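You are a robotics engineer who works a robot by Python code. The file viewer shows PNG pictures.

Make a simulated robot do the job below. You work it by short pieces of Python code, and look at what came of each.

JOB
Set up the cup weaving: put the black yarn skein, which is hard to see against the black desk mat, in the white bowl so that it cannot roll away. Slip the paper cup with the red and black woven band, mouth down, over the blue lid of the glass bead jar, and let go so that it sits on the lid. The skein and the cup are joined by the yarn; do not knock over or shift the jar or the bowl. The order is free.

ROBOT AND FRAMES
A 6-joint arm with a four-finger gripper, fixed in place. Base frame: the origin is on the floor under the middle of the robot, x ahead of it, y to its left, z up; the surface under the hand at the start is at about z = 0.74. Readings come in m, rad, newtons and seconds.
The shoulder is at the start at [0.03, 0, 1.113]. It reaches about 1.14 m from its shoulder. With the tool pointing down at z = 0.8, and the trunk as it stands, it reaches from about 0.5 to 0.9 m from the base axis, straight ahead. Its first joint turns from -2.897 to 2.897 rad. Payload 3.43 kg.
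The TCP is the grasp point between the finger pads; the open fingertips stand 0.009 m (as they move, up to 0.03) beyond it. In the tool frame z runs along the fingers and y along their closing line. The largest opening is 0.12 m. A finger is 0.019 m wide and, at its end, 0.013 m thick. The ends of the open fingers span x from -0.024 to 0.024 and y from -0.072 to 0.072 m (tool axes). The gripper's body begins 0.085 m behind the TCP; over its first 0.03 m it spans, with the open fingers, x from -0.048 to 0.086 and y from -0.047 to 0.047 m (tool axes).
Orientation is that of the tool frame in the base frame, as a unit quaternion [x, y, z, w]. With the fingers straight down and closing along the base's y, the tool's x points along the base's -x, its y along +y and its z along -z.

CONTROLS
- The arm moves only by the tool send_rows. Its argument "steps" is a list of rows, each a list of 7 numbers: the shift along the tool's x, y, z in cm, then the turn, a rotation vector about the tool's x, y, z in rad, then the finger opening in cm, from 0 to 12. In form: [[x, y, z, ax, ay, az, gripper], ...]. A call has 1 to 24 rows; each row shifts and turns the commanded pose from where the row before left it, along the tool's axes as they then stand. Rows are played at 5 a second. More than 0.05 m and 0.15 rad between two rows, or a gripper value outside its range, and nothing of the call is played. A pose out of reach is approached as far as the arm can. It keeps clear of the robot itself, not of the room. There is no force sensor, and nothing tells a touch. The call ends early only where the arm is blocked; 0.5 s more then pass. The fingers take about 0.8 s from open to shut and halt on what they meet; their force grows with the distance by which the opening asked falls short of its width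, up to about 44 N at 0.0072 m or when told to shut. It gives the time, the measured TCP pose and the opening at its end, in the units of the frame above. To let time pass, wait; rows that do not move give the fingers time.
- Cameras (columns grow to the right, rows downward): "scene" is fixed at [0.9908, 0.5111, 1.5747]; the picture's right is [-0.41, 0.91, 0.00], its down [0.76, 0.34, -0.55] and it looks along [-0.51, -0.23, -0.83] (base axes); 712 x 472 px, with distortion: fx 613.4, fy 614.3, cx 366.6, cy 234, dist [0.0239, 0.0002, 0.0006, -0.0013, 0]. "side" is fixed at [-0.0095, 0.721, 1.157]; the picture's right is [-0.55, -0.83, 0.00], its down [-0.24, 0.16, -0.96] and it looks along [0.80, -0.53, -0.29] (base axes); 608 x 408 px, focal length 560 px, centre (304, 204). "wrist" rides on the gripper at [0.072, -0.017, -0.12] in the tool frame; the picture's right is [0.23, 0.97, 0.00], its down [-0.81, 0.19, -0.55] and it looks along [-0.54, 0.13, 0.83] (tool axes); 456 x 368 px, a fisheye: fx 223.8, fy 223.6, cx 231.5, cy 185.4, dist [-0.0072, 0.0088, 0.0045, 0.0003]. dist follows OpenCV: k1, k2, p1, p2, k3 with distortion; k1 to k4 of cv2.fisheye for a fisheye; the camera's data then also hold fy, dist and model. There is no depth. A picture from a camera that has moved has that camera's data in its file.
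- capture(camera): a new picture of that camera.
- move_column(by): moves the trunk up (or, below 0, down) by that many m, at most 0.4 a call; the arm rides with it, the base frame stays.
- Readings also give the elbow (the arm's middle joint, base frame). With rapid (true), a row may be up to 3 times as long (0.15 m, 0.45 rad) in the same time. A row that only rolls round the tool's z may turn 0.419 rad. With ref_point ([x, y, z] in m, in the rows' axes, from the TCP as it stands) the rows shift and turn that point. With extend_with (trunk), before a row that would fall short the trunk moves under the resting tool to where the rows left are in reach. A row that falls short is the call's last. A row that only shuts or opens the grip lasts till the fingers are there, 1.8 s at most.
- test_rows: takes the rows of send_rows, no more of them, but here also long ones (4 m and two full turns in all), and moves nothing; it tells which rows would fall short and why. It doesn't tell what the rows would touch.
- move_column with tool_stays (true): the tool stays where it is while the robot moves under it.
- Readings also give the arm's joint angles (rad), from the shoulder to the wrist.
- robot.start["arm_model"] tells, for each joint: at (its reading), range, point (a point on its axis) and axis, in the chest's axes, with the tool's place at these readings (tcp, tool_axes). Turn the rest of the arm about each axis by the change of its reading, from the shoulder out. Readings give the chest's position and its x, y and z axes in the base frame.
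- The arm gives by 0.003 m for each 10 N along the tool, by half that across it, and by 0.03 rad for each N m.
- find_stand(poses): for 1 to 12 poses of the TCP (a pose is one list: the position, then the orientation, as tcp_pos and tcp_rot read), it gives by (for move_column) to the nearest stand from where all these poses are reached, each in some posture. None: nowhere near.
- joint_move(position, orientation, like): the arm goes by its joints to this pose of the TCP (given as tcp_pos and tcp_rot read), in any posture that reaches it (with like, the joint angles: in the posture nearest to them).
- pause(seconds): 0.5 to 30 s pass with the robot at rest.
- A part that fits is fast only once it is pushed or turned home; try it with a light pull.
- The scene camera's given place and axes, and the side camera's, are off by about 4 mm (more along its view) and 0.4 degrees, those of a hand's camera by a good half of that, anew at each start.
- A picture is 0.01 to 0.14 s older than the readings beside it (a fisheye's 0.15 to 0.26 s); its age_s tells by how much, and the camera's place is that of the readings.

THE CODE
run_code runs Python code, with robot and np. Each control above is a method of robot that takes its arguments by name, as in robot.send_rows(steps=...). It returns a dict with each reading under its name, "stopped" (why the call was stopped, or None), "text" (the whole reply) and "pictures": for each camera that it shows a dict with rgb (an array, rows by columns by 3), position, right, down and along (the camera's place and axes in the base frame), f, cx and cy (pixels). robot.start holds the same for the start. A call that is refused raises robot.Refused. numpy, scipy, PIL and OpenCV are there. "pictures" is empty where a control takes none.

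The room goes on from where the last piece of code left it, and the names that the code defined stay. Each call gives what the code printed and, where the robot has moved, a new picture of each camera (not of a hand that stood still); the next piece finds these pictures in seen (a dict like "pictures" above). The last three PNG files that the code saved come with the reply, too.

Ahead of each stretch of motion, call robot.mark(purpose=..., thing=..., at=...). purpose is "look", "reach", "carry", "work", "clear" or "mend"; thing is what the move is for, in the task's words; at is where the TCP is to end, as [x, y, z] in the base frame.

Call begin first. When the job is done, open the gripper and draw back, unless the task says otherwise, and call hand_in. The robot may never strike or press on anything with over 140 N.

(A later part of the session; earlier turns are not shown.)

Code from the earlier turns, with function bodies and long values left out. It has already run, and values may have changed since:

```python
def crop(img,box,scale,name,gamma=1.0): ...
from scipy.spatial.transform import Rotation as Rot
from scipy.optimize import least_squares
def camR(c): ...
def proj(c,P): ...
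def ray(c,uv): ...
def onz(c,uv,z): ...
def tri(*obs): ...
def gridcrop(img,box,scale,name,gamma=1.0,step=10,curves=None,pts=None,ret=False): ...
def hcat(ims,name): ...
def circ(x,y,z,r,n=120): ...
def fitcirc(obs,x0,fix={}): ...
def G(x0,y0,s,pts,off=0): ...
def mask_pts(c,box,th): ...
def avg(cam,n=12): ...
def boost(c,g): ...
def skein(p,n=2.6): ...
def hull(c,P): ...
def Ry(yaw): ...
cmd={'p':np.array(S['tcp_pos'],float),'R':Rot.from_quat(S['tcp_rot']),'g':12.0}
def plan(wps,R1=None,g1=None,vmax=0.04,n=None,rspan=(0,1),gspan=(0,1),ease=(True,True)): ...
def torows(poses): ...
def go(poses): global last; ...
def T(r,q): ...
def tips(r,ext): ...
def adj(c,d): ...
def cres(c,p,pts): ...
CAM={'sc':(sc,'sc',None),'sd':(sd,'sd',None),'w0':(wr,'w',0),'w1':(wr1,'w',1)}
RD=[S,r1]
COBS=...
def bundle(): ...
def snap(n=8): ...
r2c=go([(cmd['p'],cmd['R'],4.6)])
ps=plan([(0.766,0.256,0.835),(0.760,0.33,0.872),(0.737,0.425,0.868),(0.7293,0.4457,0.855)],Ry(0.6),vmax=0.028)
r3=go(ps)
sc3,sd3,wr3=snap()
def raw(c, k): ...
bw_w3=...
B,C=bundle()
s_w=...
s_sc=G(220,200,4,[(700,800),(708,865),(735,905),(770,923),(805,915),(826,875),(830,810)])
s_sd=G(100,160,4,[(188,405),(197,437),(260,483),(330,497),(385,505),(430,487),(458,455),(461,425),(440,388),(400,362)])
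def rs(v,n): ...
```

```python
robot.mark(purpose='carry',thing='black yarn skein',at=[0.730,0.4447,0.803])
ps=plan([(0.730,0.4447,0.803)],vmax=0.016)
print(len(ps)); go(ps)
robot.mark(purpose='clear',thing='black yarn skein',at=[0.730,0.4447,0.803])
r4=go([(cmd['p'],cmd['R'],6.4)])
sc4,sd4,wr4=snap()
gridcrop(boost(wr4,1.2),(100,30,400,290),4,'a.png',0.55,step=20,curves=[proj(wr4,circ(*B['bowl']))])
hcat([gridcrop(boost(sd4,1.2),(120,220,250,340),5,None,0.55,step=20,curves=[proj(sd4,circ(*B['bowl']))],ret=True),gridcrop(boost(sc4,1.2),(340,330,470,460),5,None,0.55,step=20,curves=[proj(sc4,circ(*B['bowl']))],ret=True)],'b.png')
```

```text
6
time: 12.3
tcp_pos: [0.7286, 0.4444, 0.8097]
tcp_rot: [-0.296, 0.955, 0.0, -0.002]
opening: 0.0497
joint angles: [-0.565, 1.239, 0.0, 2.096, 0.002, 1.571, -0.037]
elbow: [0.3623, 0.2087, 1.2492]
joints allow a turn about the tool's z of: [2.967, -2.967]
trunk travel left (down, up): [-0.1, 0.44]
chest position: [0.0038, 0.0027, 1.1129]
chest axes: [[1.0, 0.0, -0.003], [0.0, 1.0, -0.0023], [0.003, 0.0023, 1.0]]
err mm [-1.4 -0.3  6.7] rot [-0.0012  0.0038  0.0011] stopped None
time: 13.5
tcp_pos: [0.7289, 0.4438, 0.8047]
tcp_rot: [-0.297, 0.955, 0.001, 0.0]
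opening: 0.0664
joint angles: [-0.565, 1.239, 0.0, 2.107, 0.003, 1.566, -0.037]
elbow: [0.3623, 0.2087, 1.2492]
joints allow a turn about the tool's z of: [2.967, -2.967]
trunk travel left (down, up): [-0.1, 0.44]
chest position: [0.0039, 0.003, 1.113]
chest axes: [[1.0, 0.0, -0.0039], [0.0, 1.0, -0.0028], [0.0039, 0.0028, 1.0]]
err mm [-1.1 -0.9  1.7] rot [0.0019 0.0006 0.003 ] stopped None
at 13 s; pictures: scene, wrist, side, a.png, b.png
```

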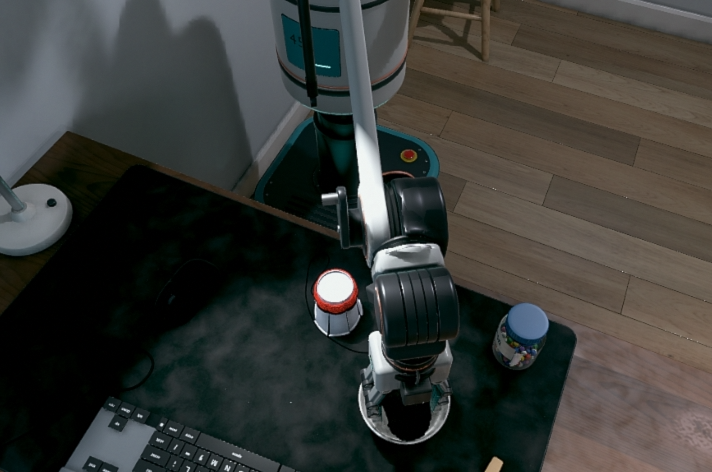

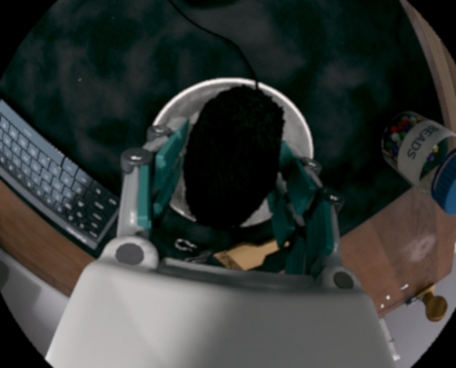

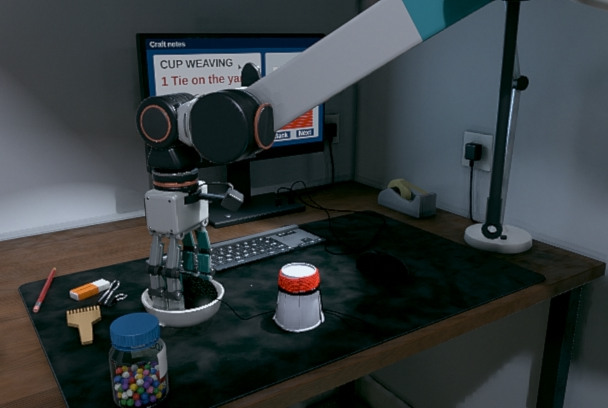

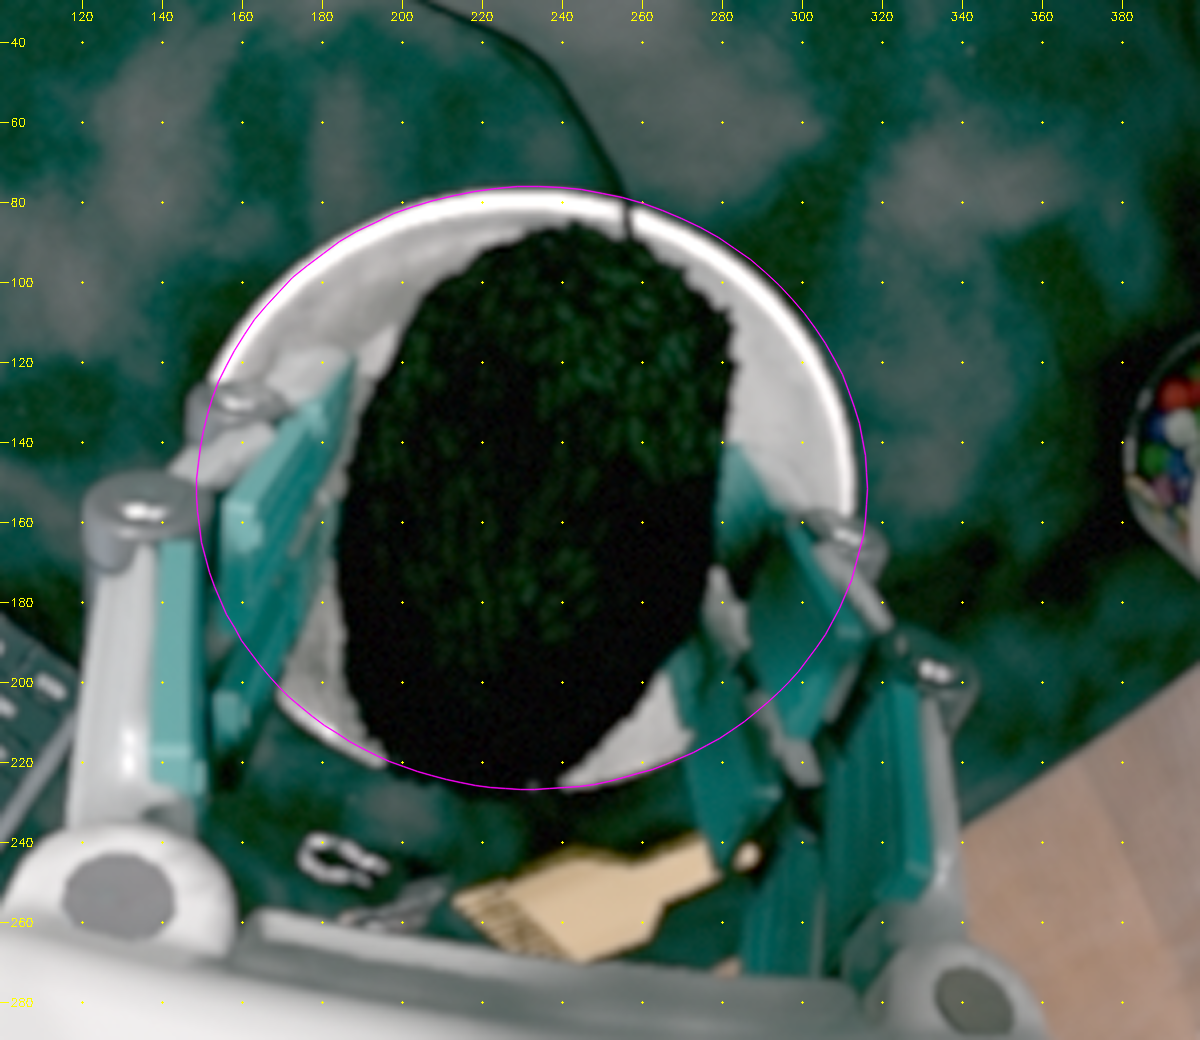

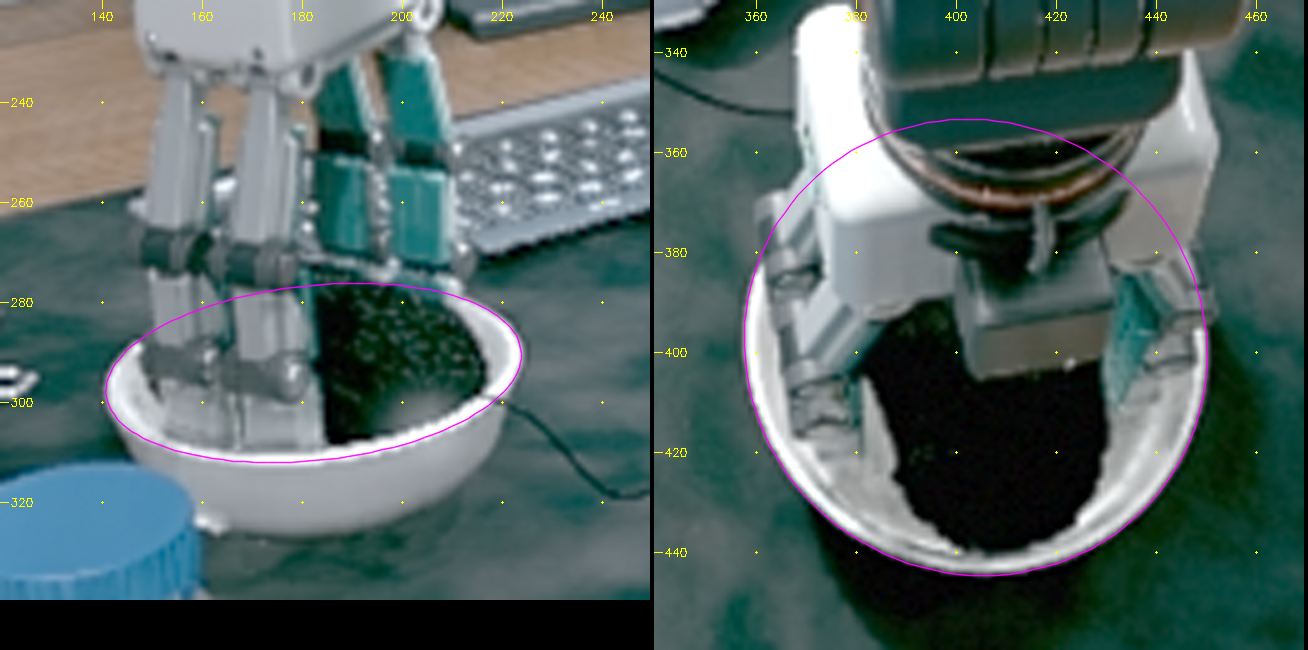

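```python
robot.mark(purpose='clear',thing='black yarn skein',at=[0.730,0.4447,0.845])
p=cmd['p'].copy();R=cmd['R']
ps=[(p+[0,0,.006],R,6.8),(p+[0,0,.018],R,7.4),(p+[0,0,.034],R,8.2),(p+[0,0,.05],R,9.0)]
go(ps)
robot.mark(purpose='reach',thing='paper cup with the red and black woven band',at=[0.635,0.3003,0.878])
ps=plan([(0.712,0.418,0.885),(0.66,0.338,0.895),(0.635,0.3003,0.878)],Ry(0.6),9.0,vmax=0.038)
print(len(ps));r5=go(ps)
sc5,sd5,wr5=snap()
gridcrop(boost(wr5,1.2),(120,20,420,260),4,'a.png',0.6,step=20,curves=[proj(wr5,circ(*B['cup'])),proj(wr5,circ(*B['bowl']))])
gridcrop(boost(sd5,1.2),(100,180,440,400),4,'b.png',0.55,step=20,curves=[proj(sd5,circ(*B['bowl'])),proj(sd5,circ(*B['cup']))])
gridcrop(boost(sc5,1.2),(220,200,560,472),4,'c.png',0.55,step=20,curves=[proj(sc5,circ(*B['bowl']))])
```

```text
time: 14.7
tcp_pos: [0.7297, 0.4439, 0.855]
tcp_rot: [-0.297, 0.955, 0.0, -0.002]
opening: 0.0899
joint angles: [-0.564, 1.166, 0.0, 2.042, 0.002, 1.569, -0.037]
elbow: [0.3529, 0.204, 1.277]
joints allow a turn about the tool's z of: [2.967, -2.967]
trunk travel left (down, up): [-0.1, 0.44]
chest position: [0.0039, 0.0029, 1.113]
chest axes: [[1.0, 0.0, -0.0038], [0.0, 1.0, -0.0028], [0.0038, 0.0028, 1.0]]
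err mm [-0.3 -0.8  2. ] rot [-0.0012  0.0038  0.003 ] stopped None
8
time: 16.6
tcp_pos: [0.6341, 0.2999, 0.8777]
tcp_rot: [-0.297, 0.955, 0.001, -0.001]
opening: 0.0899
joint angles: [-0.459, 0.812, 0.0, 2.367, 0.003, 1.569, -0.143]
elbow: [0.2999, 0.1361, 1.4024]
joints allow a turn about the tool's z of: [3.142, -2.793]
trunk travel left (down, up): [-0.1, 0.44]
chest position: [0.0038, 0.0021, 1.1115]
chest axes: [[1.0, 0.0, -0.0033], [0.0, 1.0, -0.002], [0.0033, 0.002, 1.0]]
err mm [-0.9 -0.4 -0.3] rot [0.0013 0.0025 0.003 ] stopped None
at 17 s; pictures: scene, wrist, side, a.png, b.png, c.png
```

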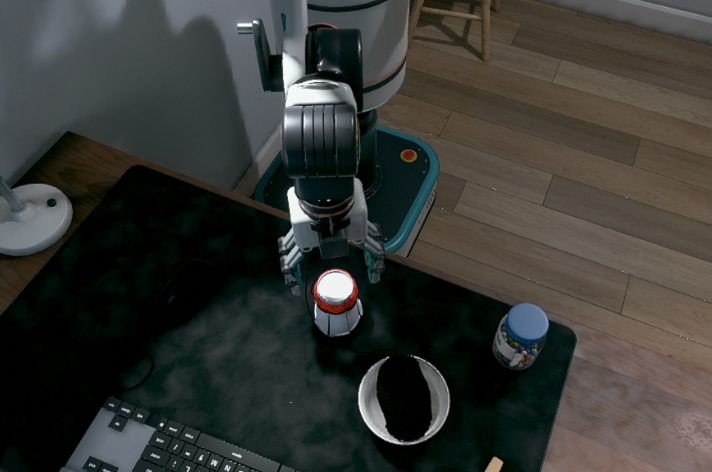

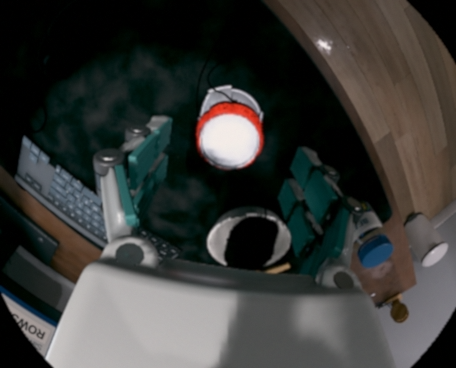

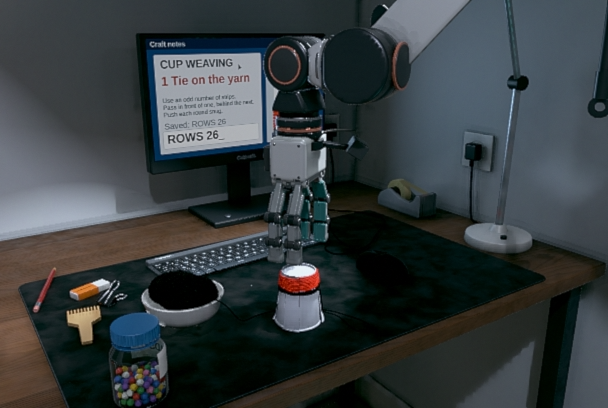

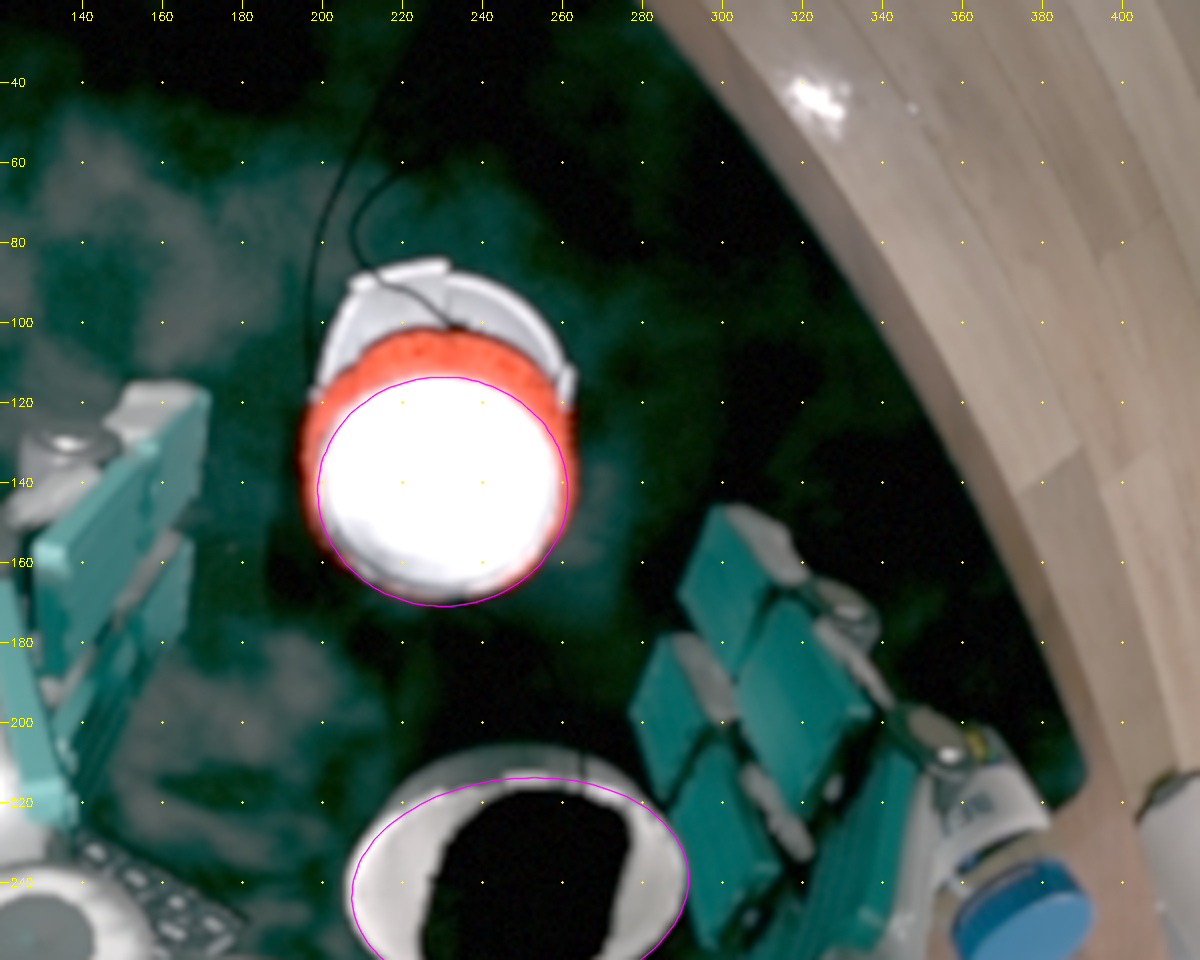

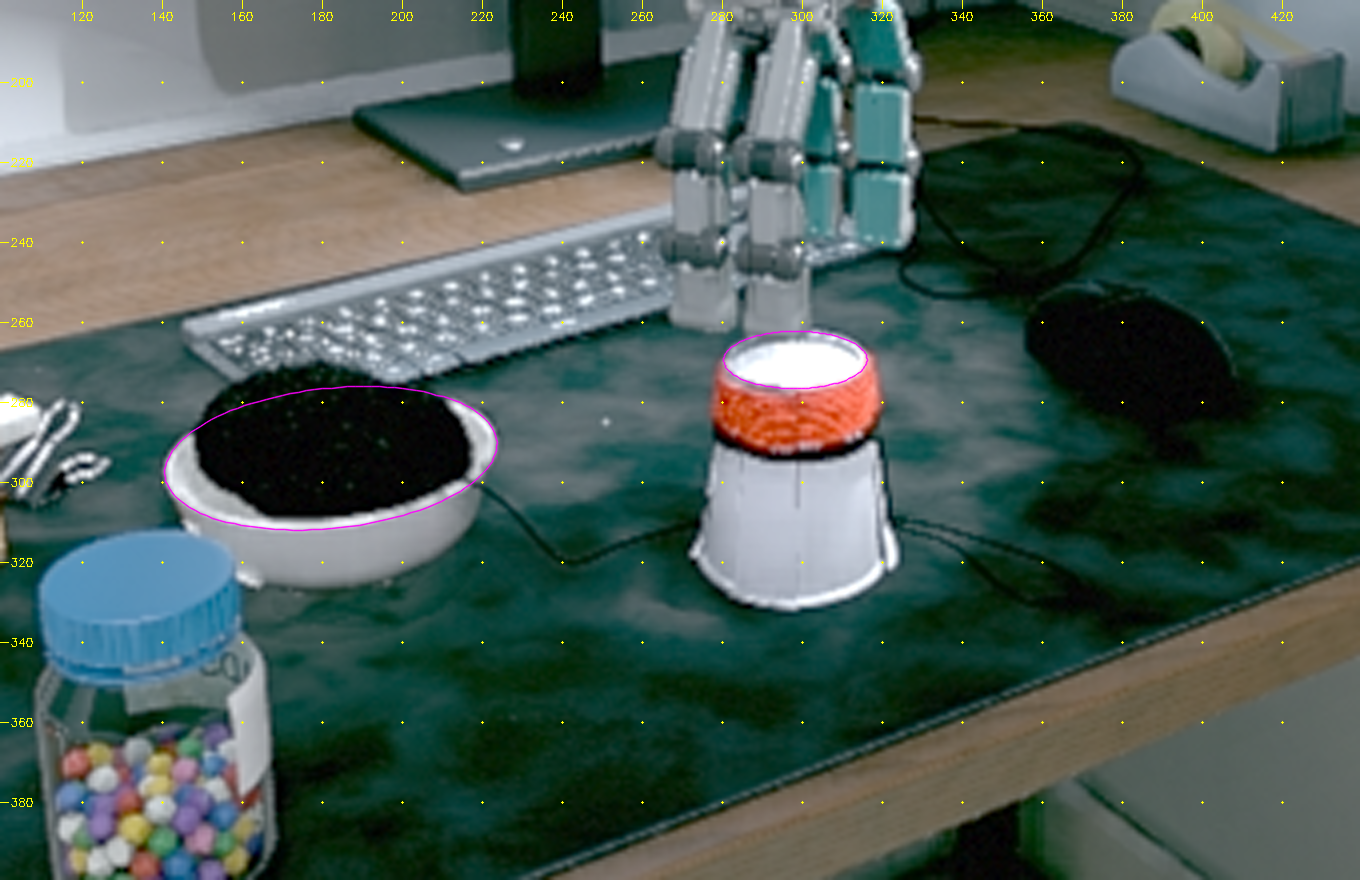

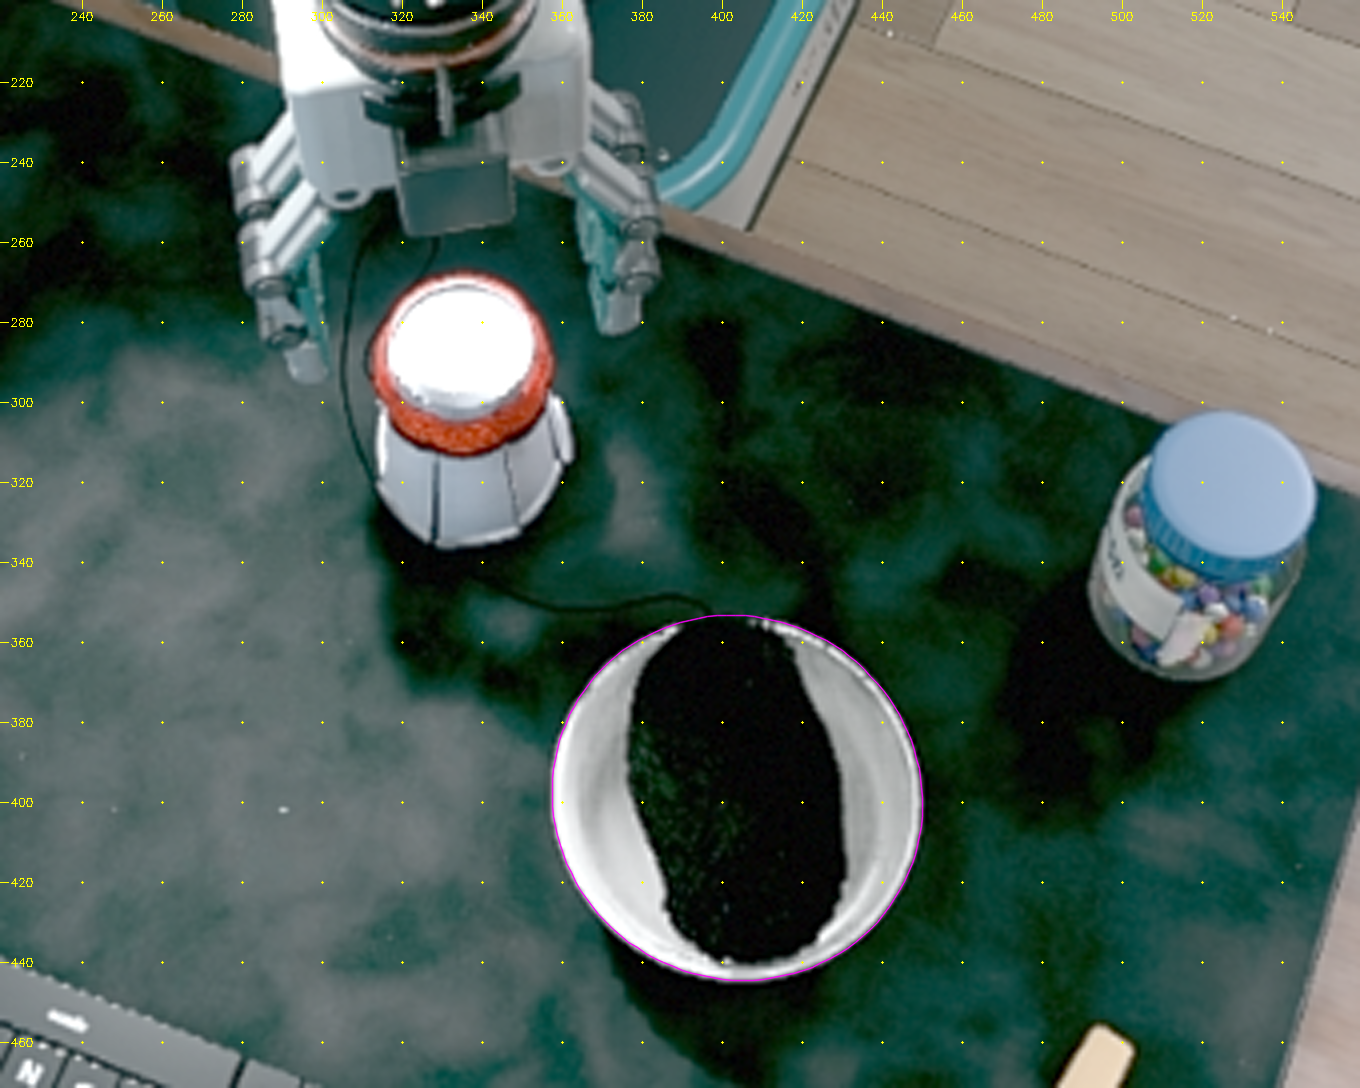

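```python
robot.mark(purpose='reach',thing='paper cup with the red and black woven band',at=[0.6353,0.3,0.830])
ps=plan([(0.6353,0.3000,0.830)],g1=7.8,vmax=0.02)
ps+=[(ps[-1][0],ps[-1][1],6.0)]
print(len(ps));r6=go(ps)
sc6,sd6,wr6=snap()
gridcrop(boost(wr6,1.0),(140,60,340,260),5,'a.png',0.7,step=20,curves=[proj(wr6,circ(*B['cup']))])
hcat([gridcrop(boost(sd6,1.2),(255,220,345,340),7,None,0.6,step=20,curves=[proj(sd6,circ(*B['cup']))],pts=proj(sd6,tips(r6,.029)),ret=True),gridcrop(boost(sc6,1.2),(285,230,385,350),7,None,0.6,step=20,curves=[proj(sc6,circ(*B['cup']))],ret=True)],'b.png')
```

```text
5
time: 18.5
tcp_pos: [0.6347, 0.2985, 0.8316]
tcp_rot: [-0.296, 0.955, -0.001, -0.001]
opening: 0.0608
joint angles: [-0.459, 0.895, 0.0, 2.447, 0.0, 1.569, -0.141]
elbow: [0.3184, 0.1432, 1.3745]
joints allow a turn about the tool's z of: [3.142, -2.793]
trunk travel left (down, up): [-0.1, 0.44]
chest position: [0.0038, 0.0021, 1.1115]
chest axes: [[1.0, 0.0, -0.0033], [0.0, 1.0, -0.002], [0.0033, 0.002, 1.0]]
err mm [-0.6 -1.5  1.6] rot [-0.0025  0.0013  0.0011] stopped None
at 19 s; pictures: scene, wrist, side, a.png, b.png
```

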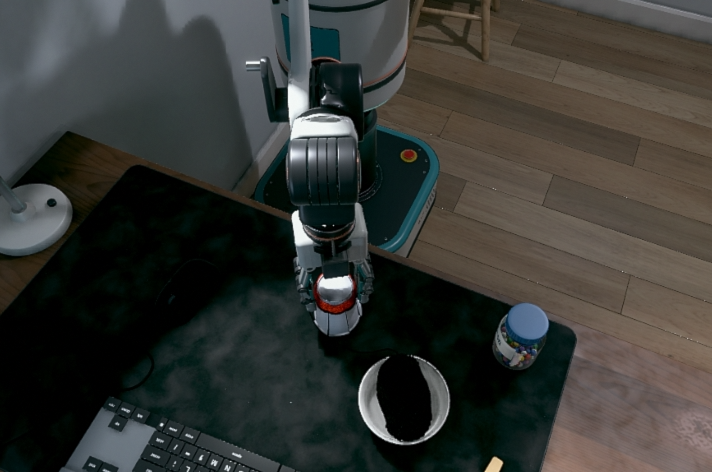

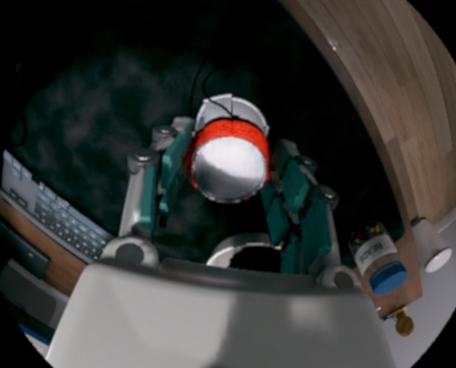

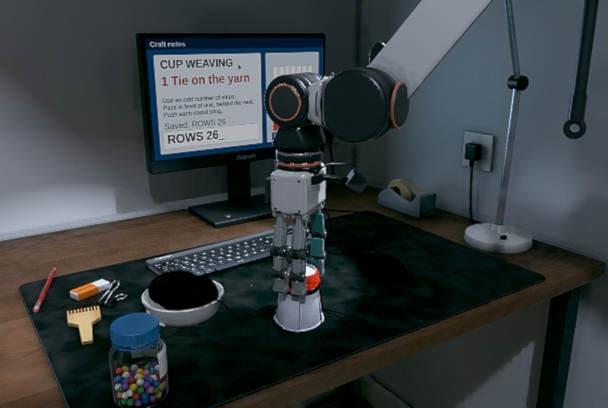

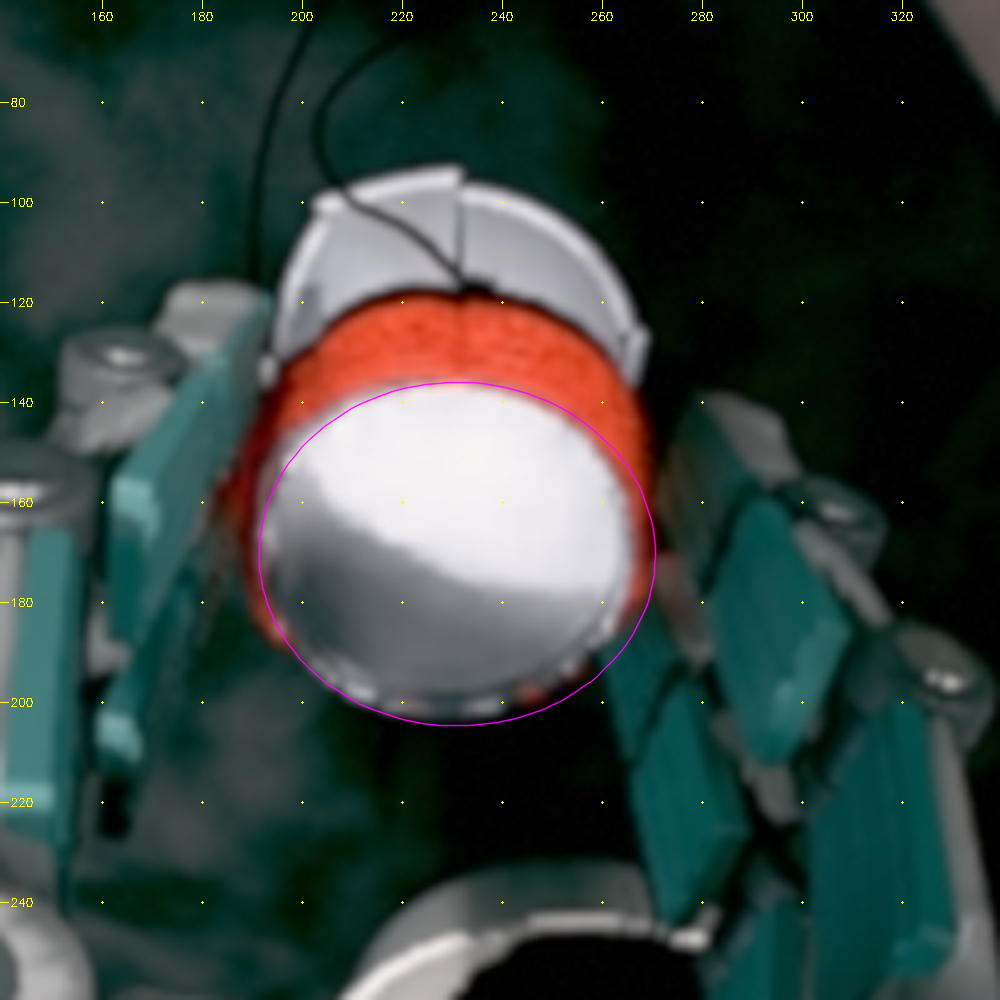

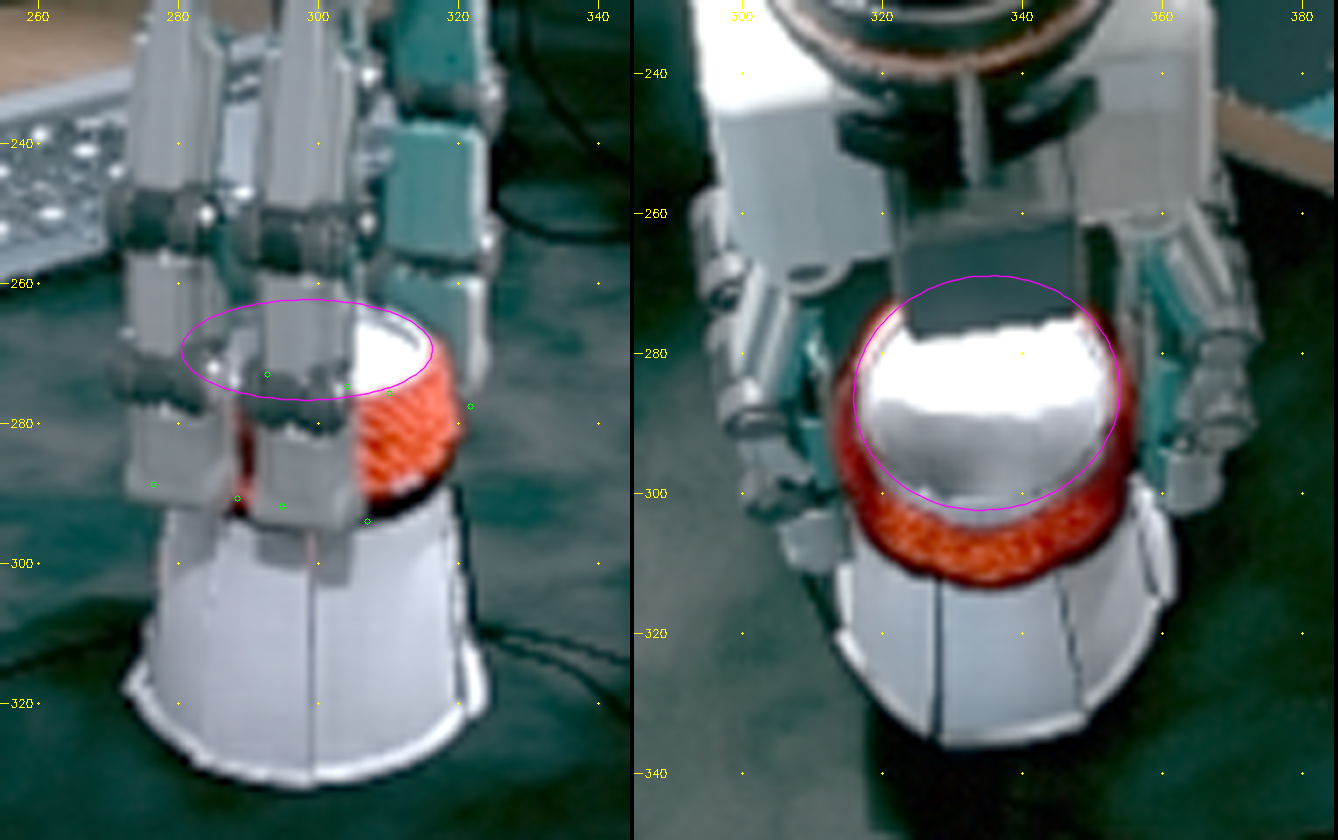

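```python
r=robot.pause(seconds=0.5);print(r['opening'],r['tcp_pos'])
wr6b=adj(avg('wrist',8),B['w'])
gridcrop(boost(wr6b,1.5),(165,105,305,225),8,'a.png',0.6,step=20)
```

```text
0.0601 [0.6348, 0.2988, 0.8313]
at 19 s; pictures: scene, wrist, side, a.png
```

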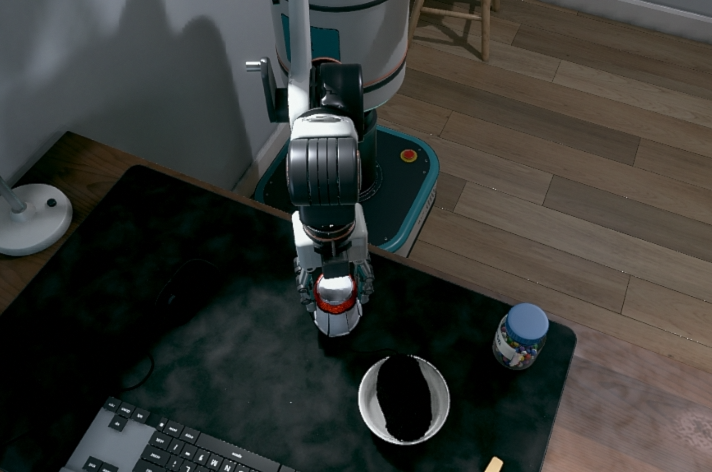

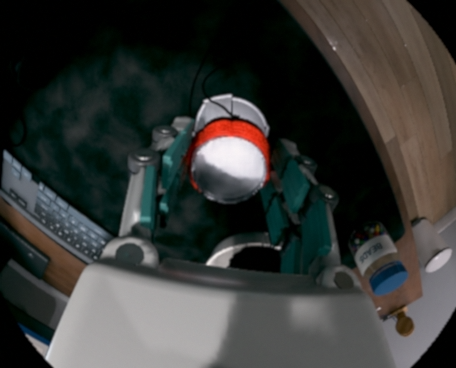

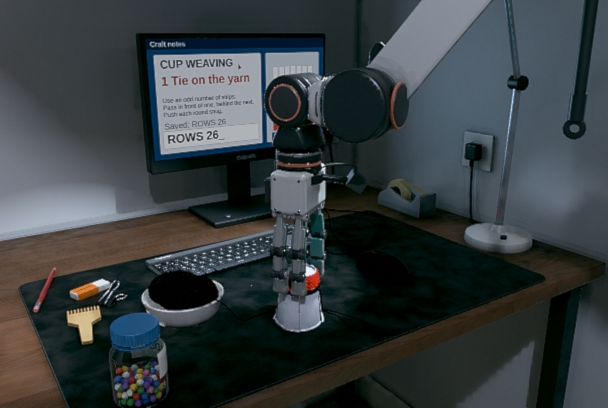

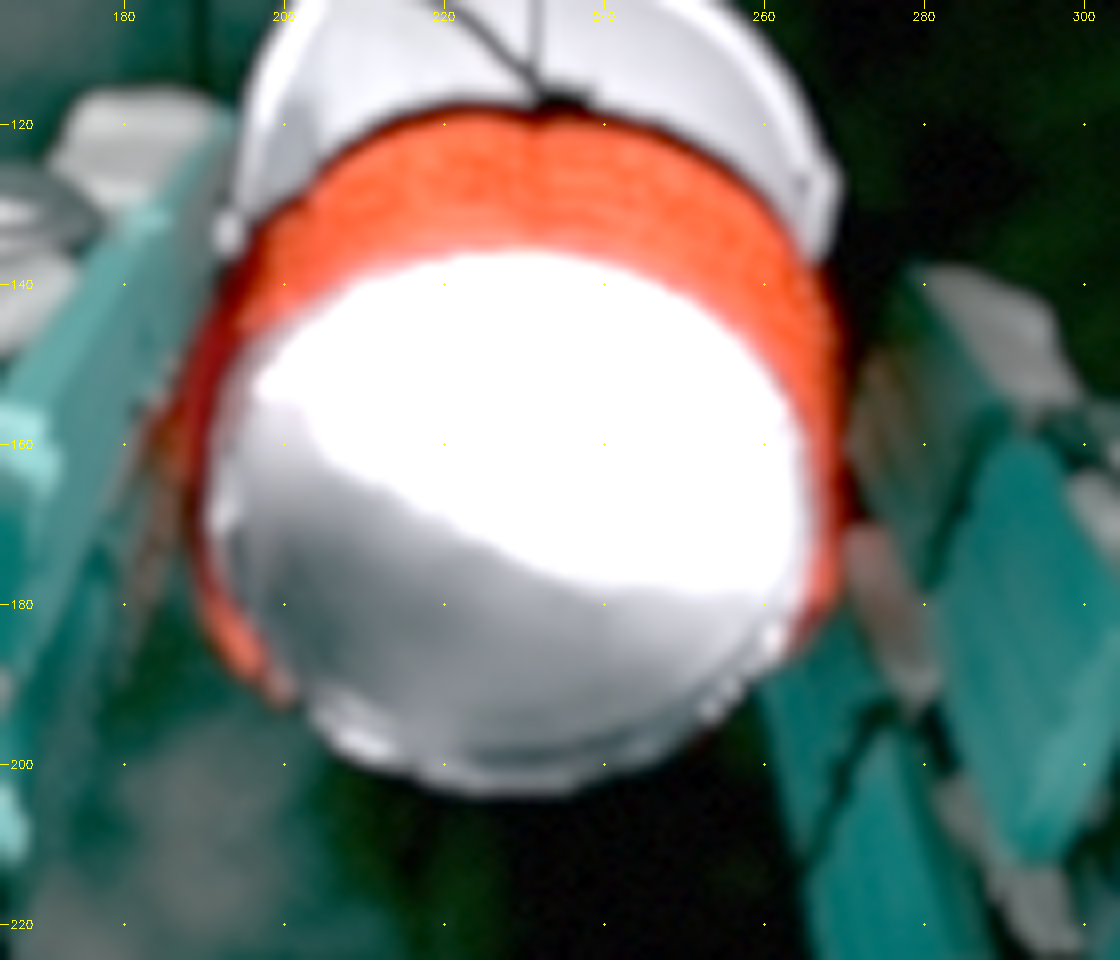

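```python
r6c=go([(cmd['p'],cmd['R'],5.65)])
sc6,sd6,wr6=snap()
gridcrop(boost(wr6,1.0),(140,60,340,260),5,'a.png',0.7,step=20,curves=[proj(wr6,circ(*B['cup']))])
hcat([gridcrop(boost(sd6,1.2),(255,220,345,340),7,None,0.6,step=20,curves=[proj(sd6,circ(*B['cup']))],pts=proj(sd6,tips(r6c,.029)),ret=True),gridcrop(boost(sc6,1.2),(285,230,385,350),7,None,0.6,step=20,curves=[proj(sc6,circ(*B['cup']))],ret=True)],'b.png')
```

```text
time: 19.6
tcp_pos: [0.6344, 0.3, 0.8325]
tcp_rot: [-0.296, 0.955, 0.0, -0.002]
opening: 0.0573
joint angles: [-0.461, 0.897, 0.0, 2.445, 0.0, 1.571, -0.141]
elbow: [0.3184, 0.1432, 1.3745]
joints allow a turn about the tool's z of: [3.142, -2.793]
trunk travel left (down, up): [-0.1, 0.44]
chest position: [0.0039, 0.0022, 1.1115]
chest axes: [[1.0, 0.0, -0.0034], [0.0, 1.0, -0.0021], [0.0034, 0.0021, 1.0]]
err mm [-0.9  0.   2.5] rot [-0.0012  0.0038  0.0011] stopped None
at 20 s; pictures: scene, wrist, side, a.png, b.png
```

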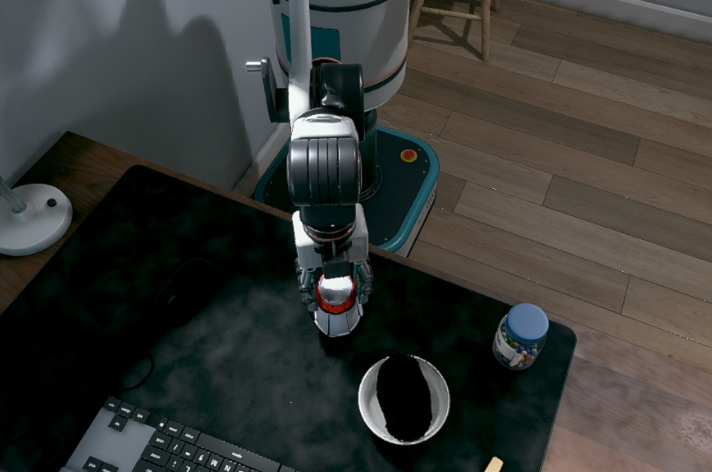

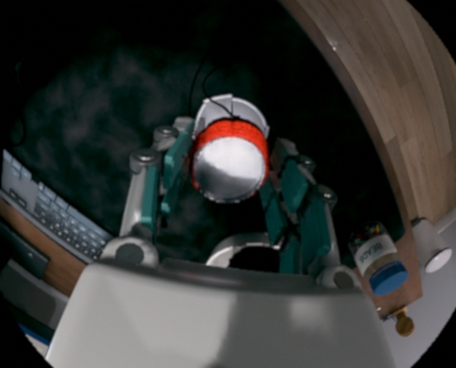

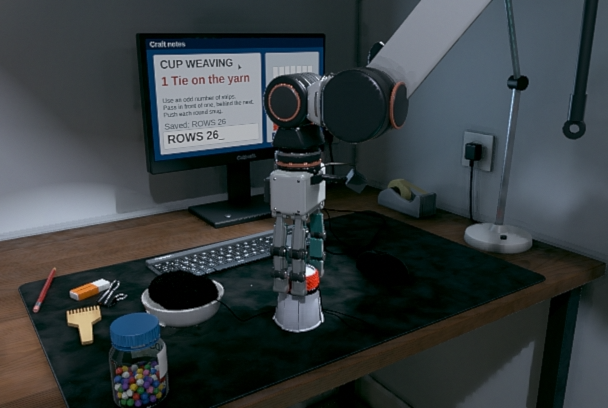

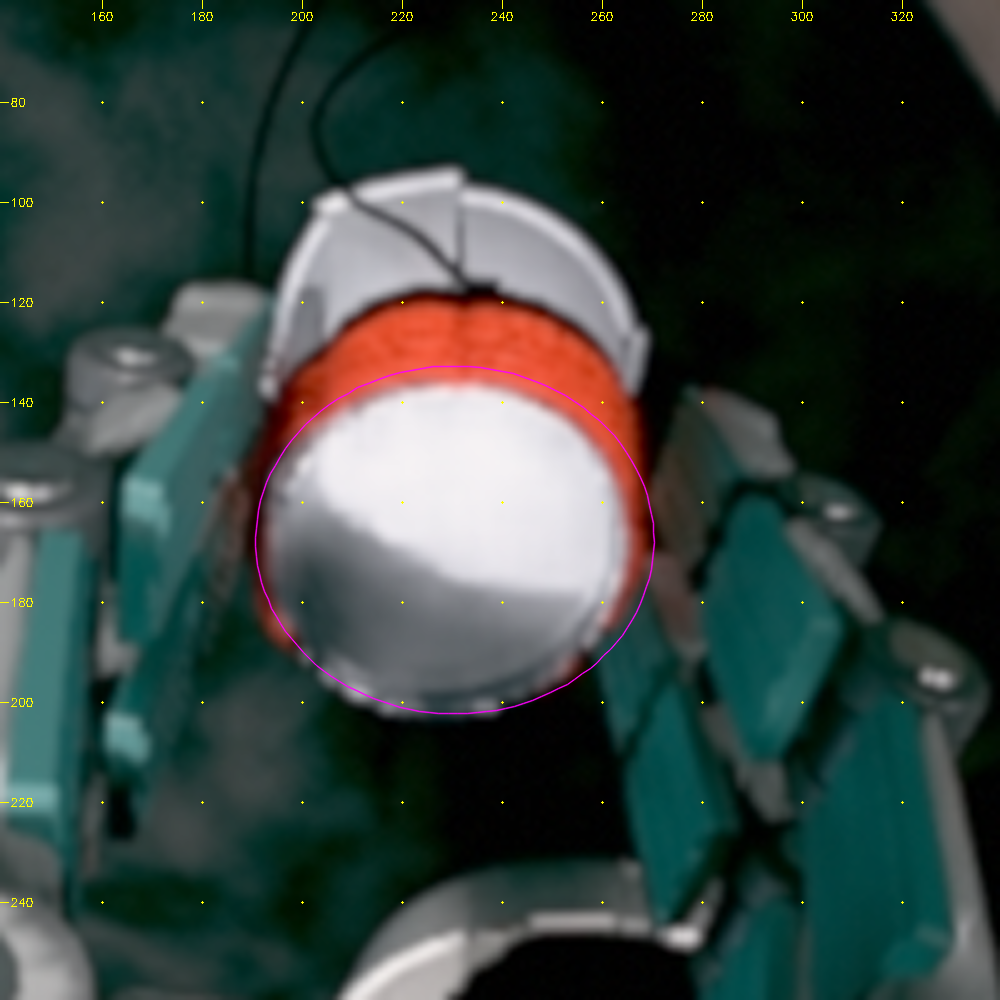

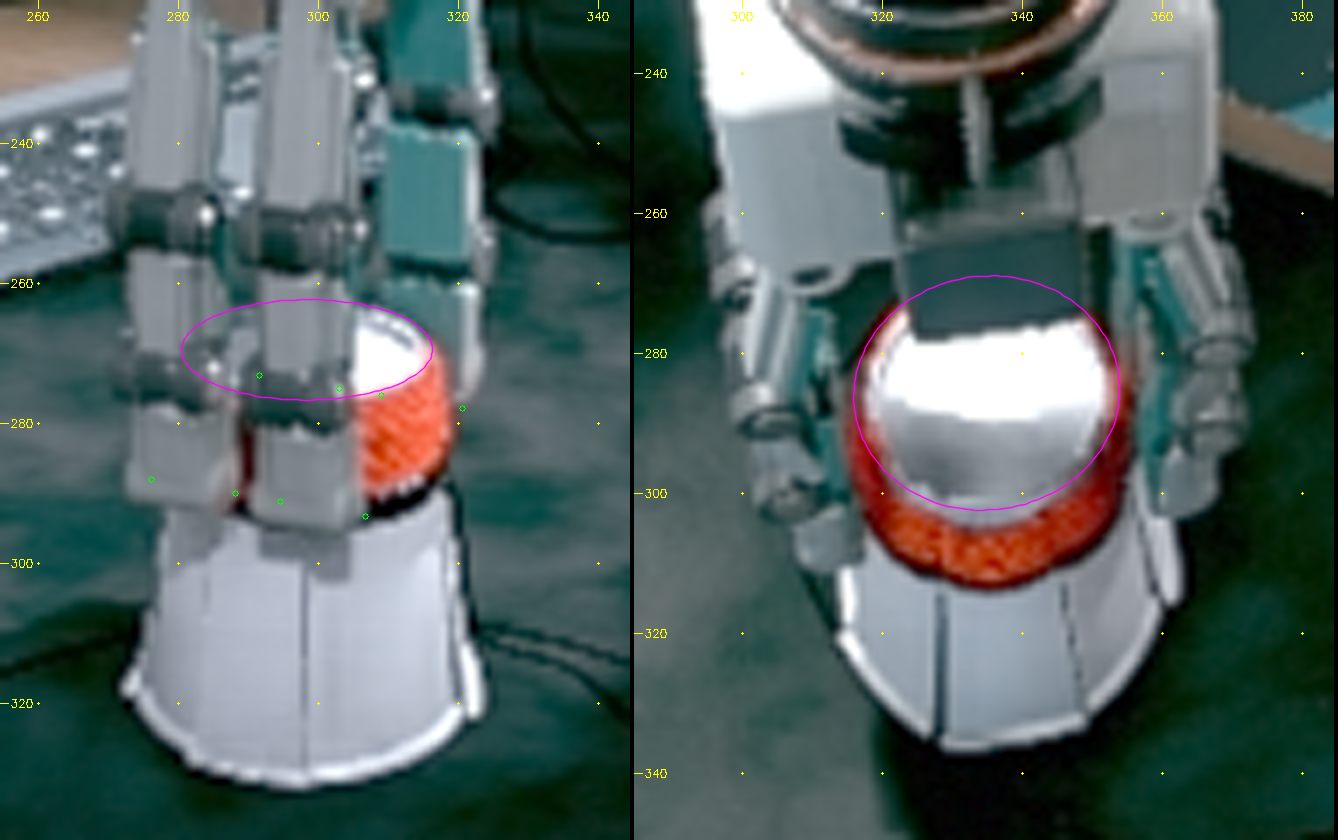

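```python
robot.mark(purpose='carry',thing='paper cup with the red and black woven band',at=[0.584,0.5595,0.946])
ps=plan([(0.634,0.306,0.872),(0.616,0.40,0.938),(0.593,0.51,0.960),(0.584,0.5595,0.946)],Ry(0.6),vmax=0.03)
print(len(ps),robot.test_rows(steps=torows(ps))['text']);r7=go(ps)
sc7,sd7,wr7=snap()
gridcrop(boost(wr7,1.0),(140,40,340,240),5,'a.png',0.7,step=20,curves=[proj(wr7,circ(*B['lid']))])
hcat([gridcrop(boost(sd7,1.2),(80,200,200,360),6,None,0.7,step=20,curves=[proj(sd7,circ(*B['lid']))],ret=True),gridcrop(boost(sc7,1.2),(480,230,600,390),6,None,0.7,step=20,curves=[proj(sc7,circ(*B['lid']))],ret=True)],'b.png')
gridcrop(boost(sd7,1.5),(60,180,400,408),4,'c.png',0.55,step=20)
```

```text
14 every row is in reach
time: 22.9
tcp_pos: [0.5847, 0.5599, 0.9476]
tcp_rot: [-0.295, 0.955, -0.002, -0.001]
opening: 0.0573
joint angles: [-0.791, 0.939, 0.0, 2.014, 0.0, 1.571, 0.188]
elbow: [0.2644, 0.2384, 1.3586]
joints allow a turn about the tool's z of: [2.793, -3.142]
trunk travel left (down, up): [-0.1, 0.44]
chest position: [0.0046, 0.0037, 1.1126]
chest axes: [[1.0, 0.0, -0.0031], [0.0, 1.0, -0.0034], [0.0031, 0.0034, 1.0]]
err mm [0.7 0.4 1.6] rot [-0.0044  0.0007 -0.0008] stopped None
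at 23 s; pictures: scene, wrist, side, a.png, b.png, c.png
```

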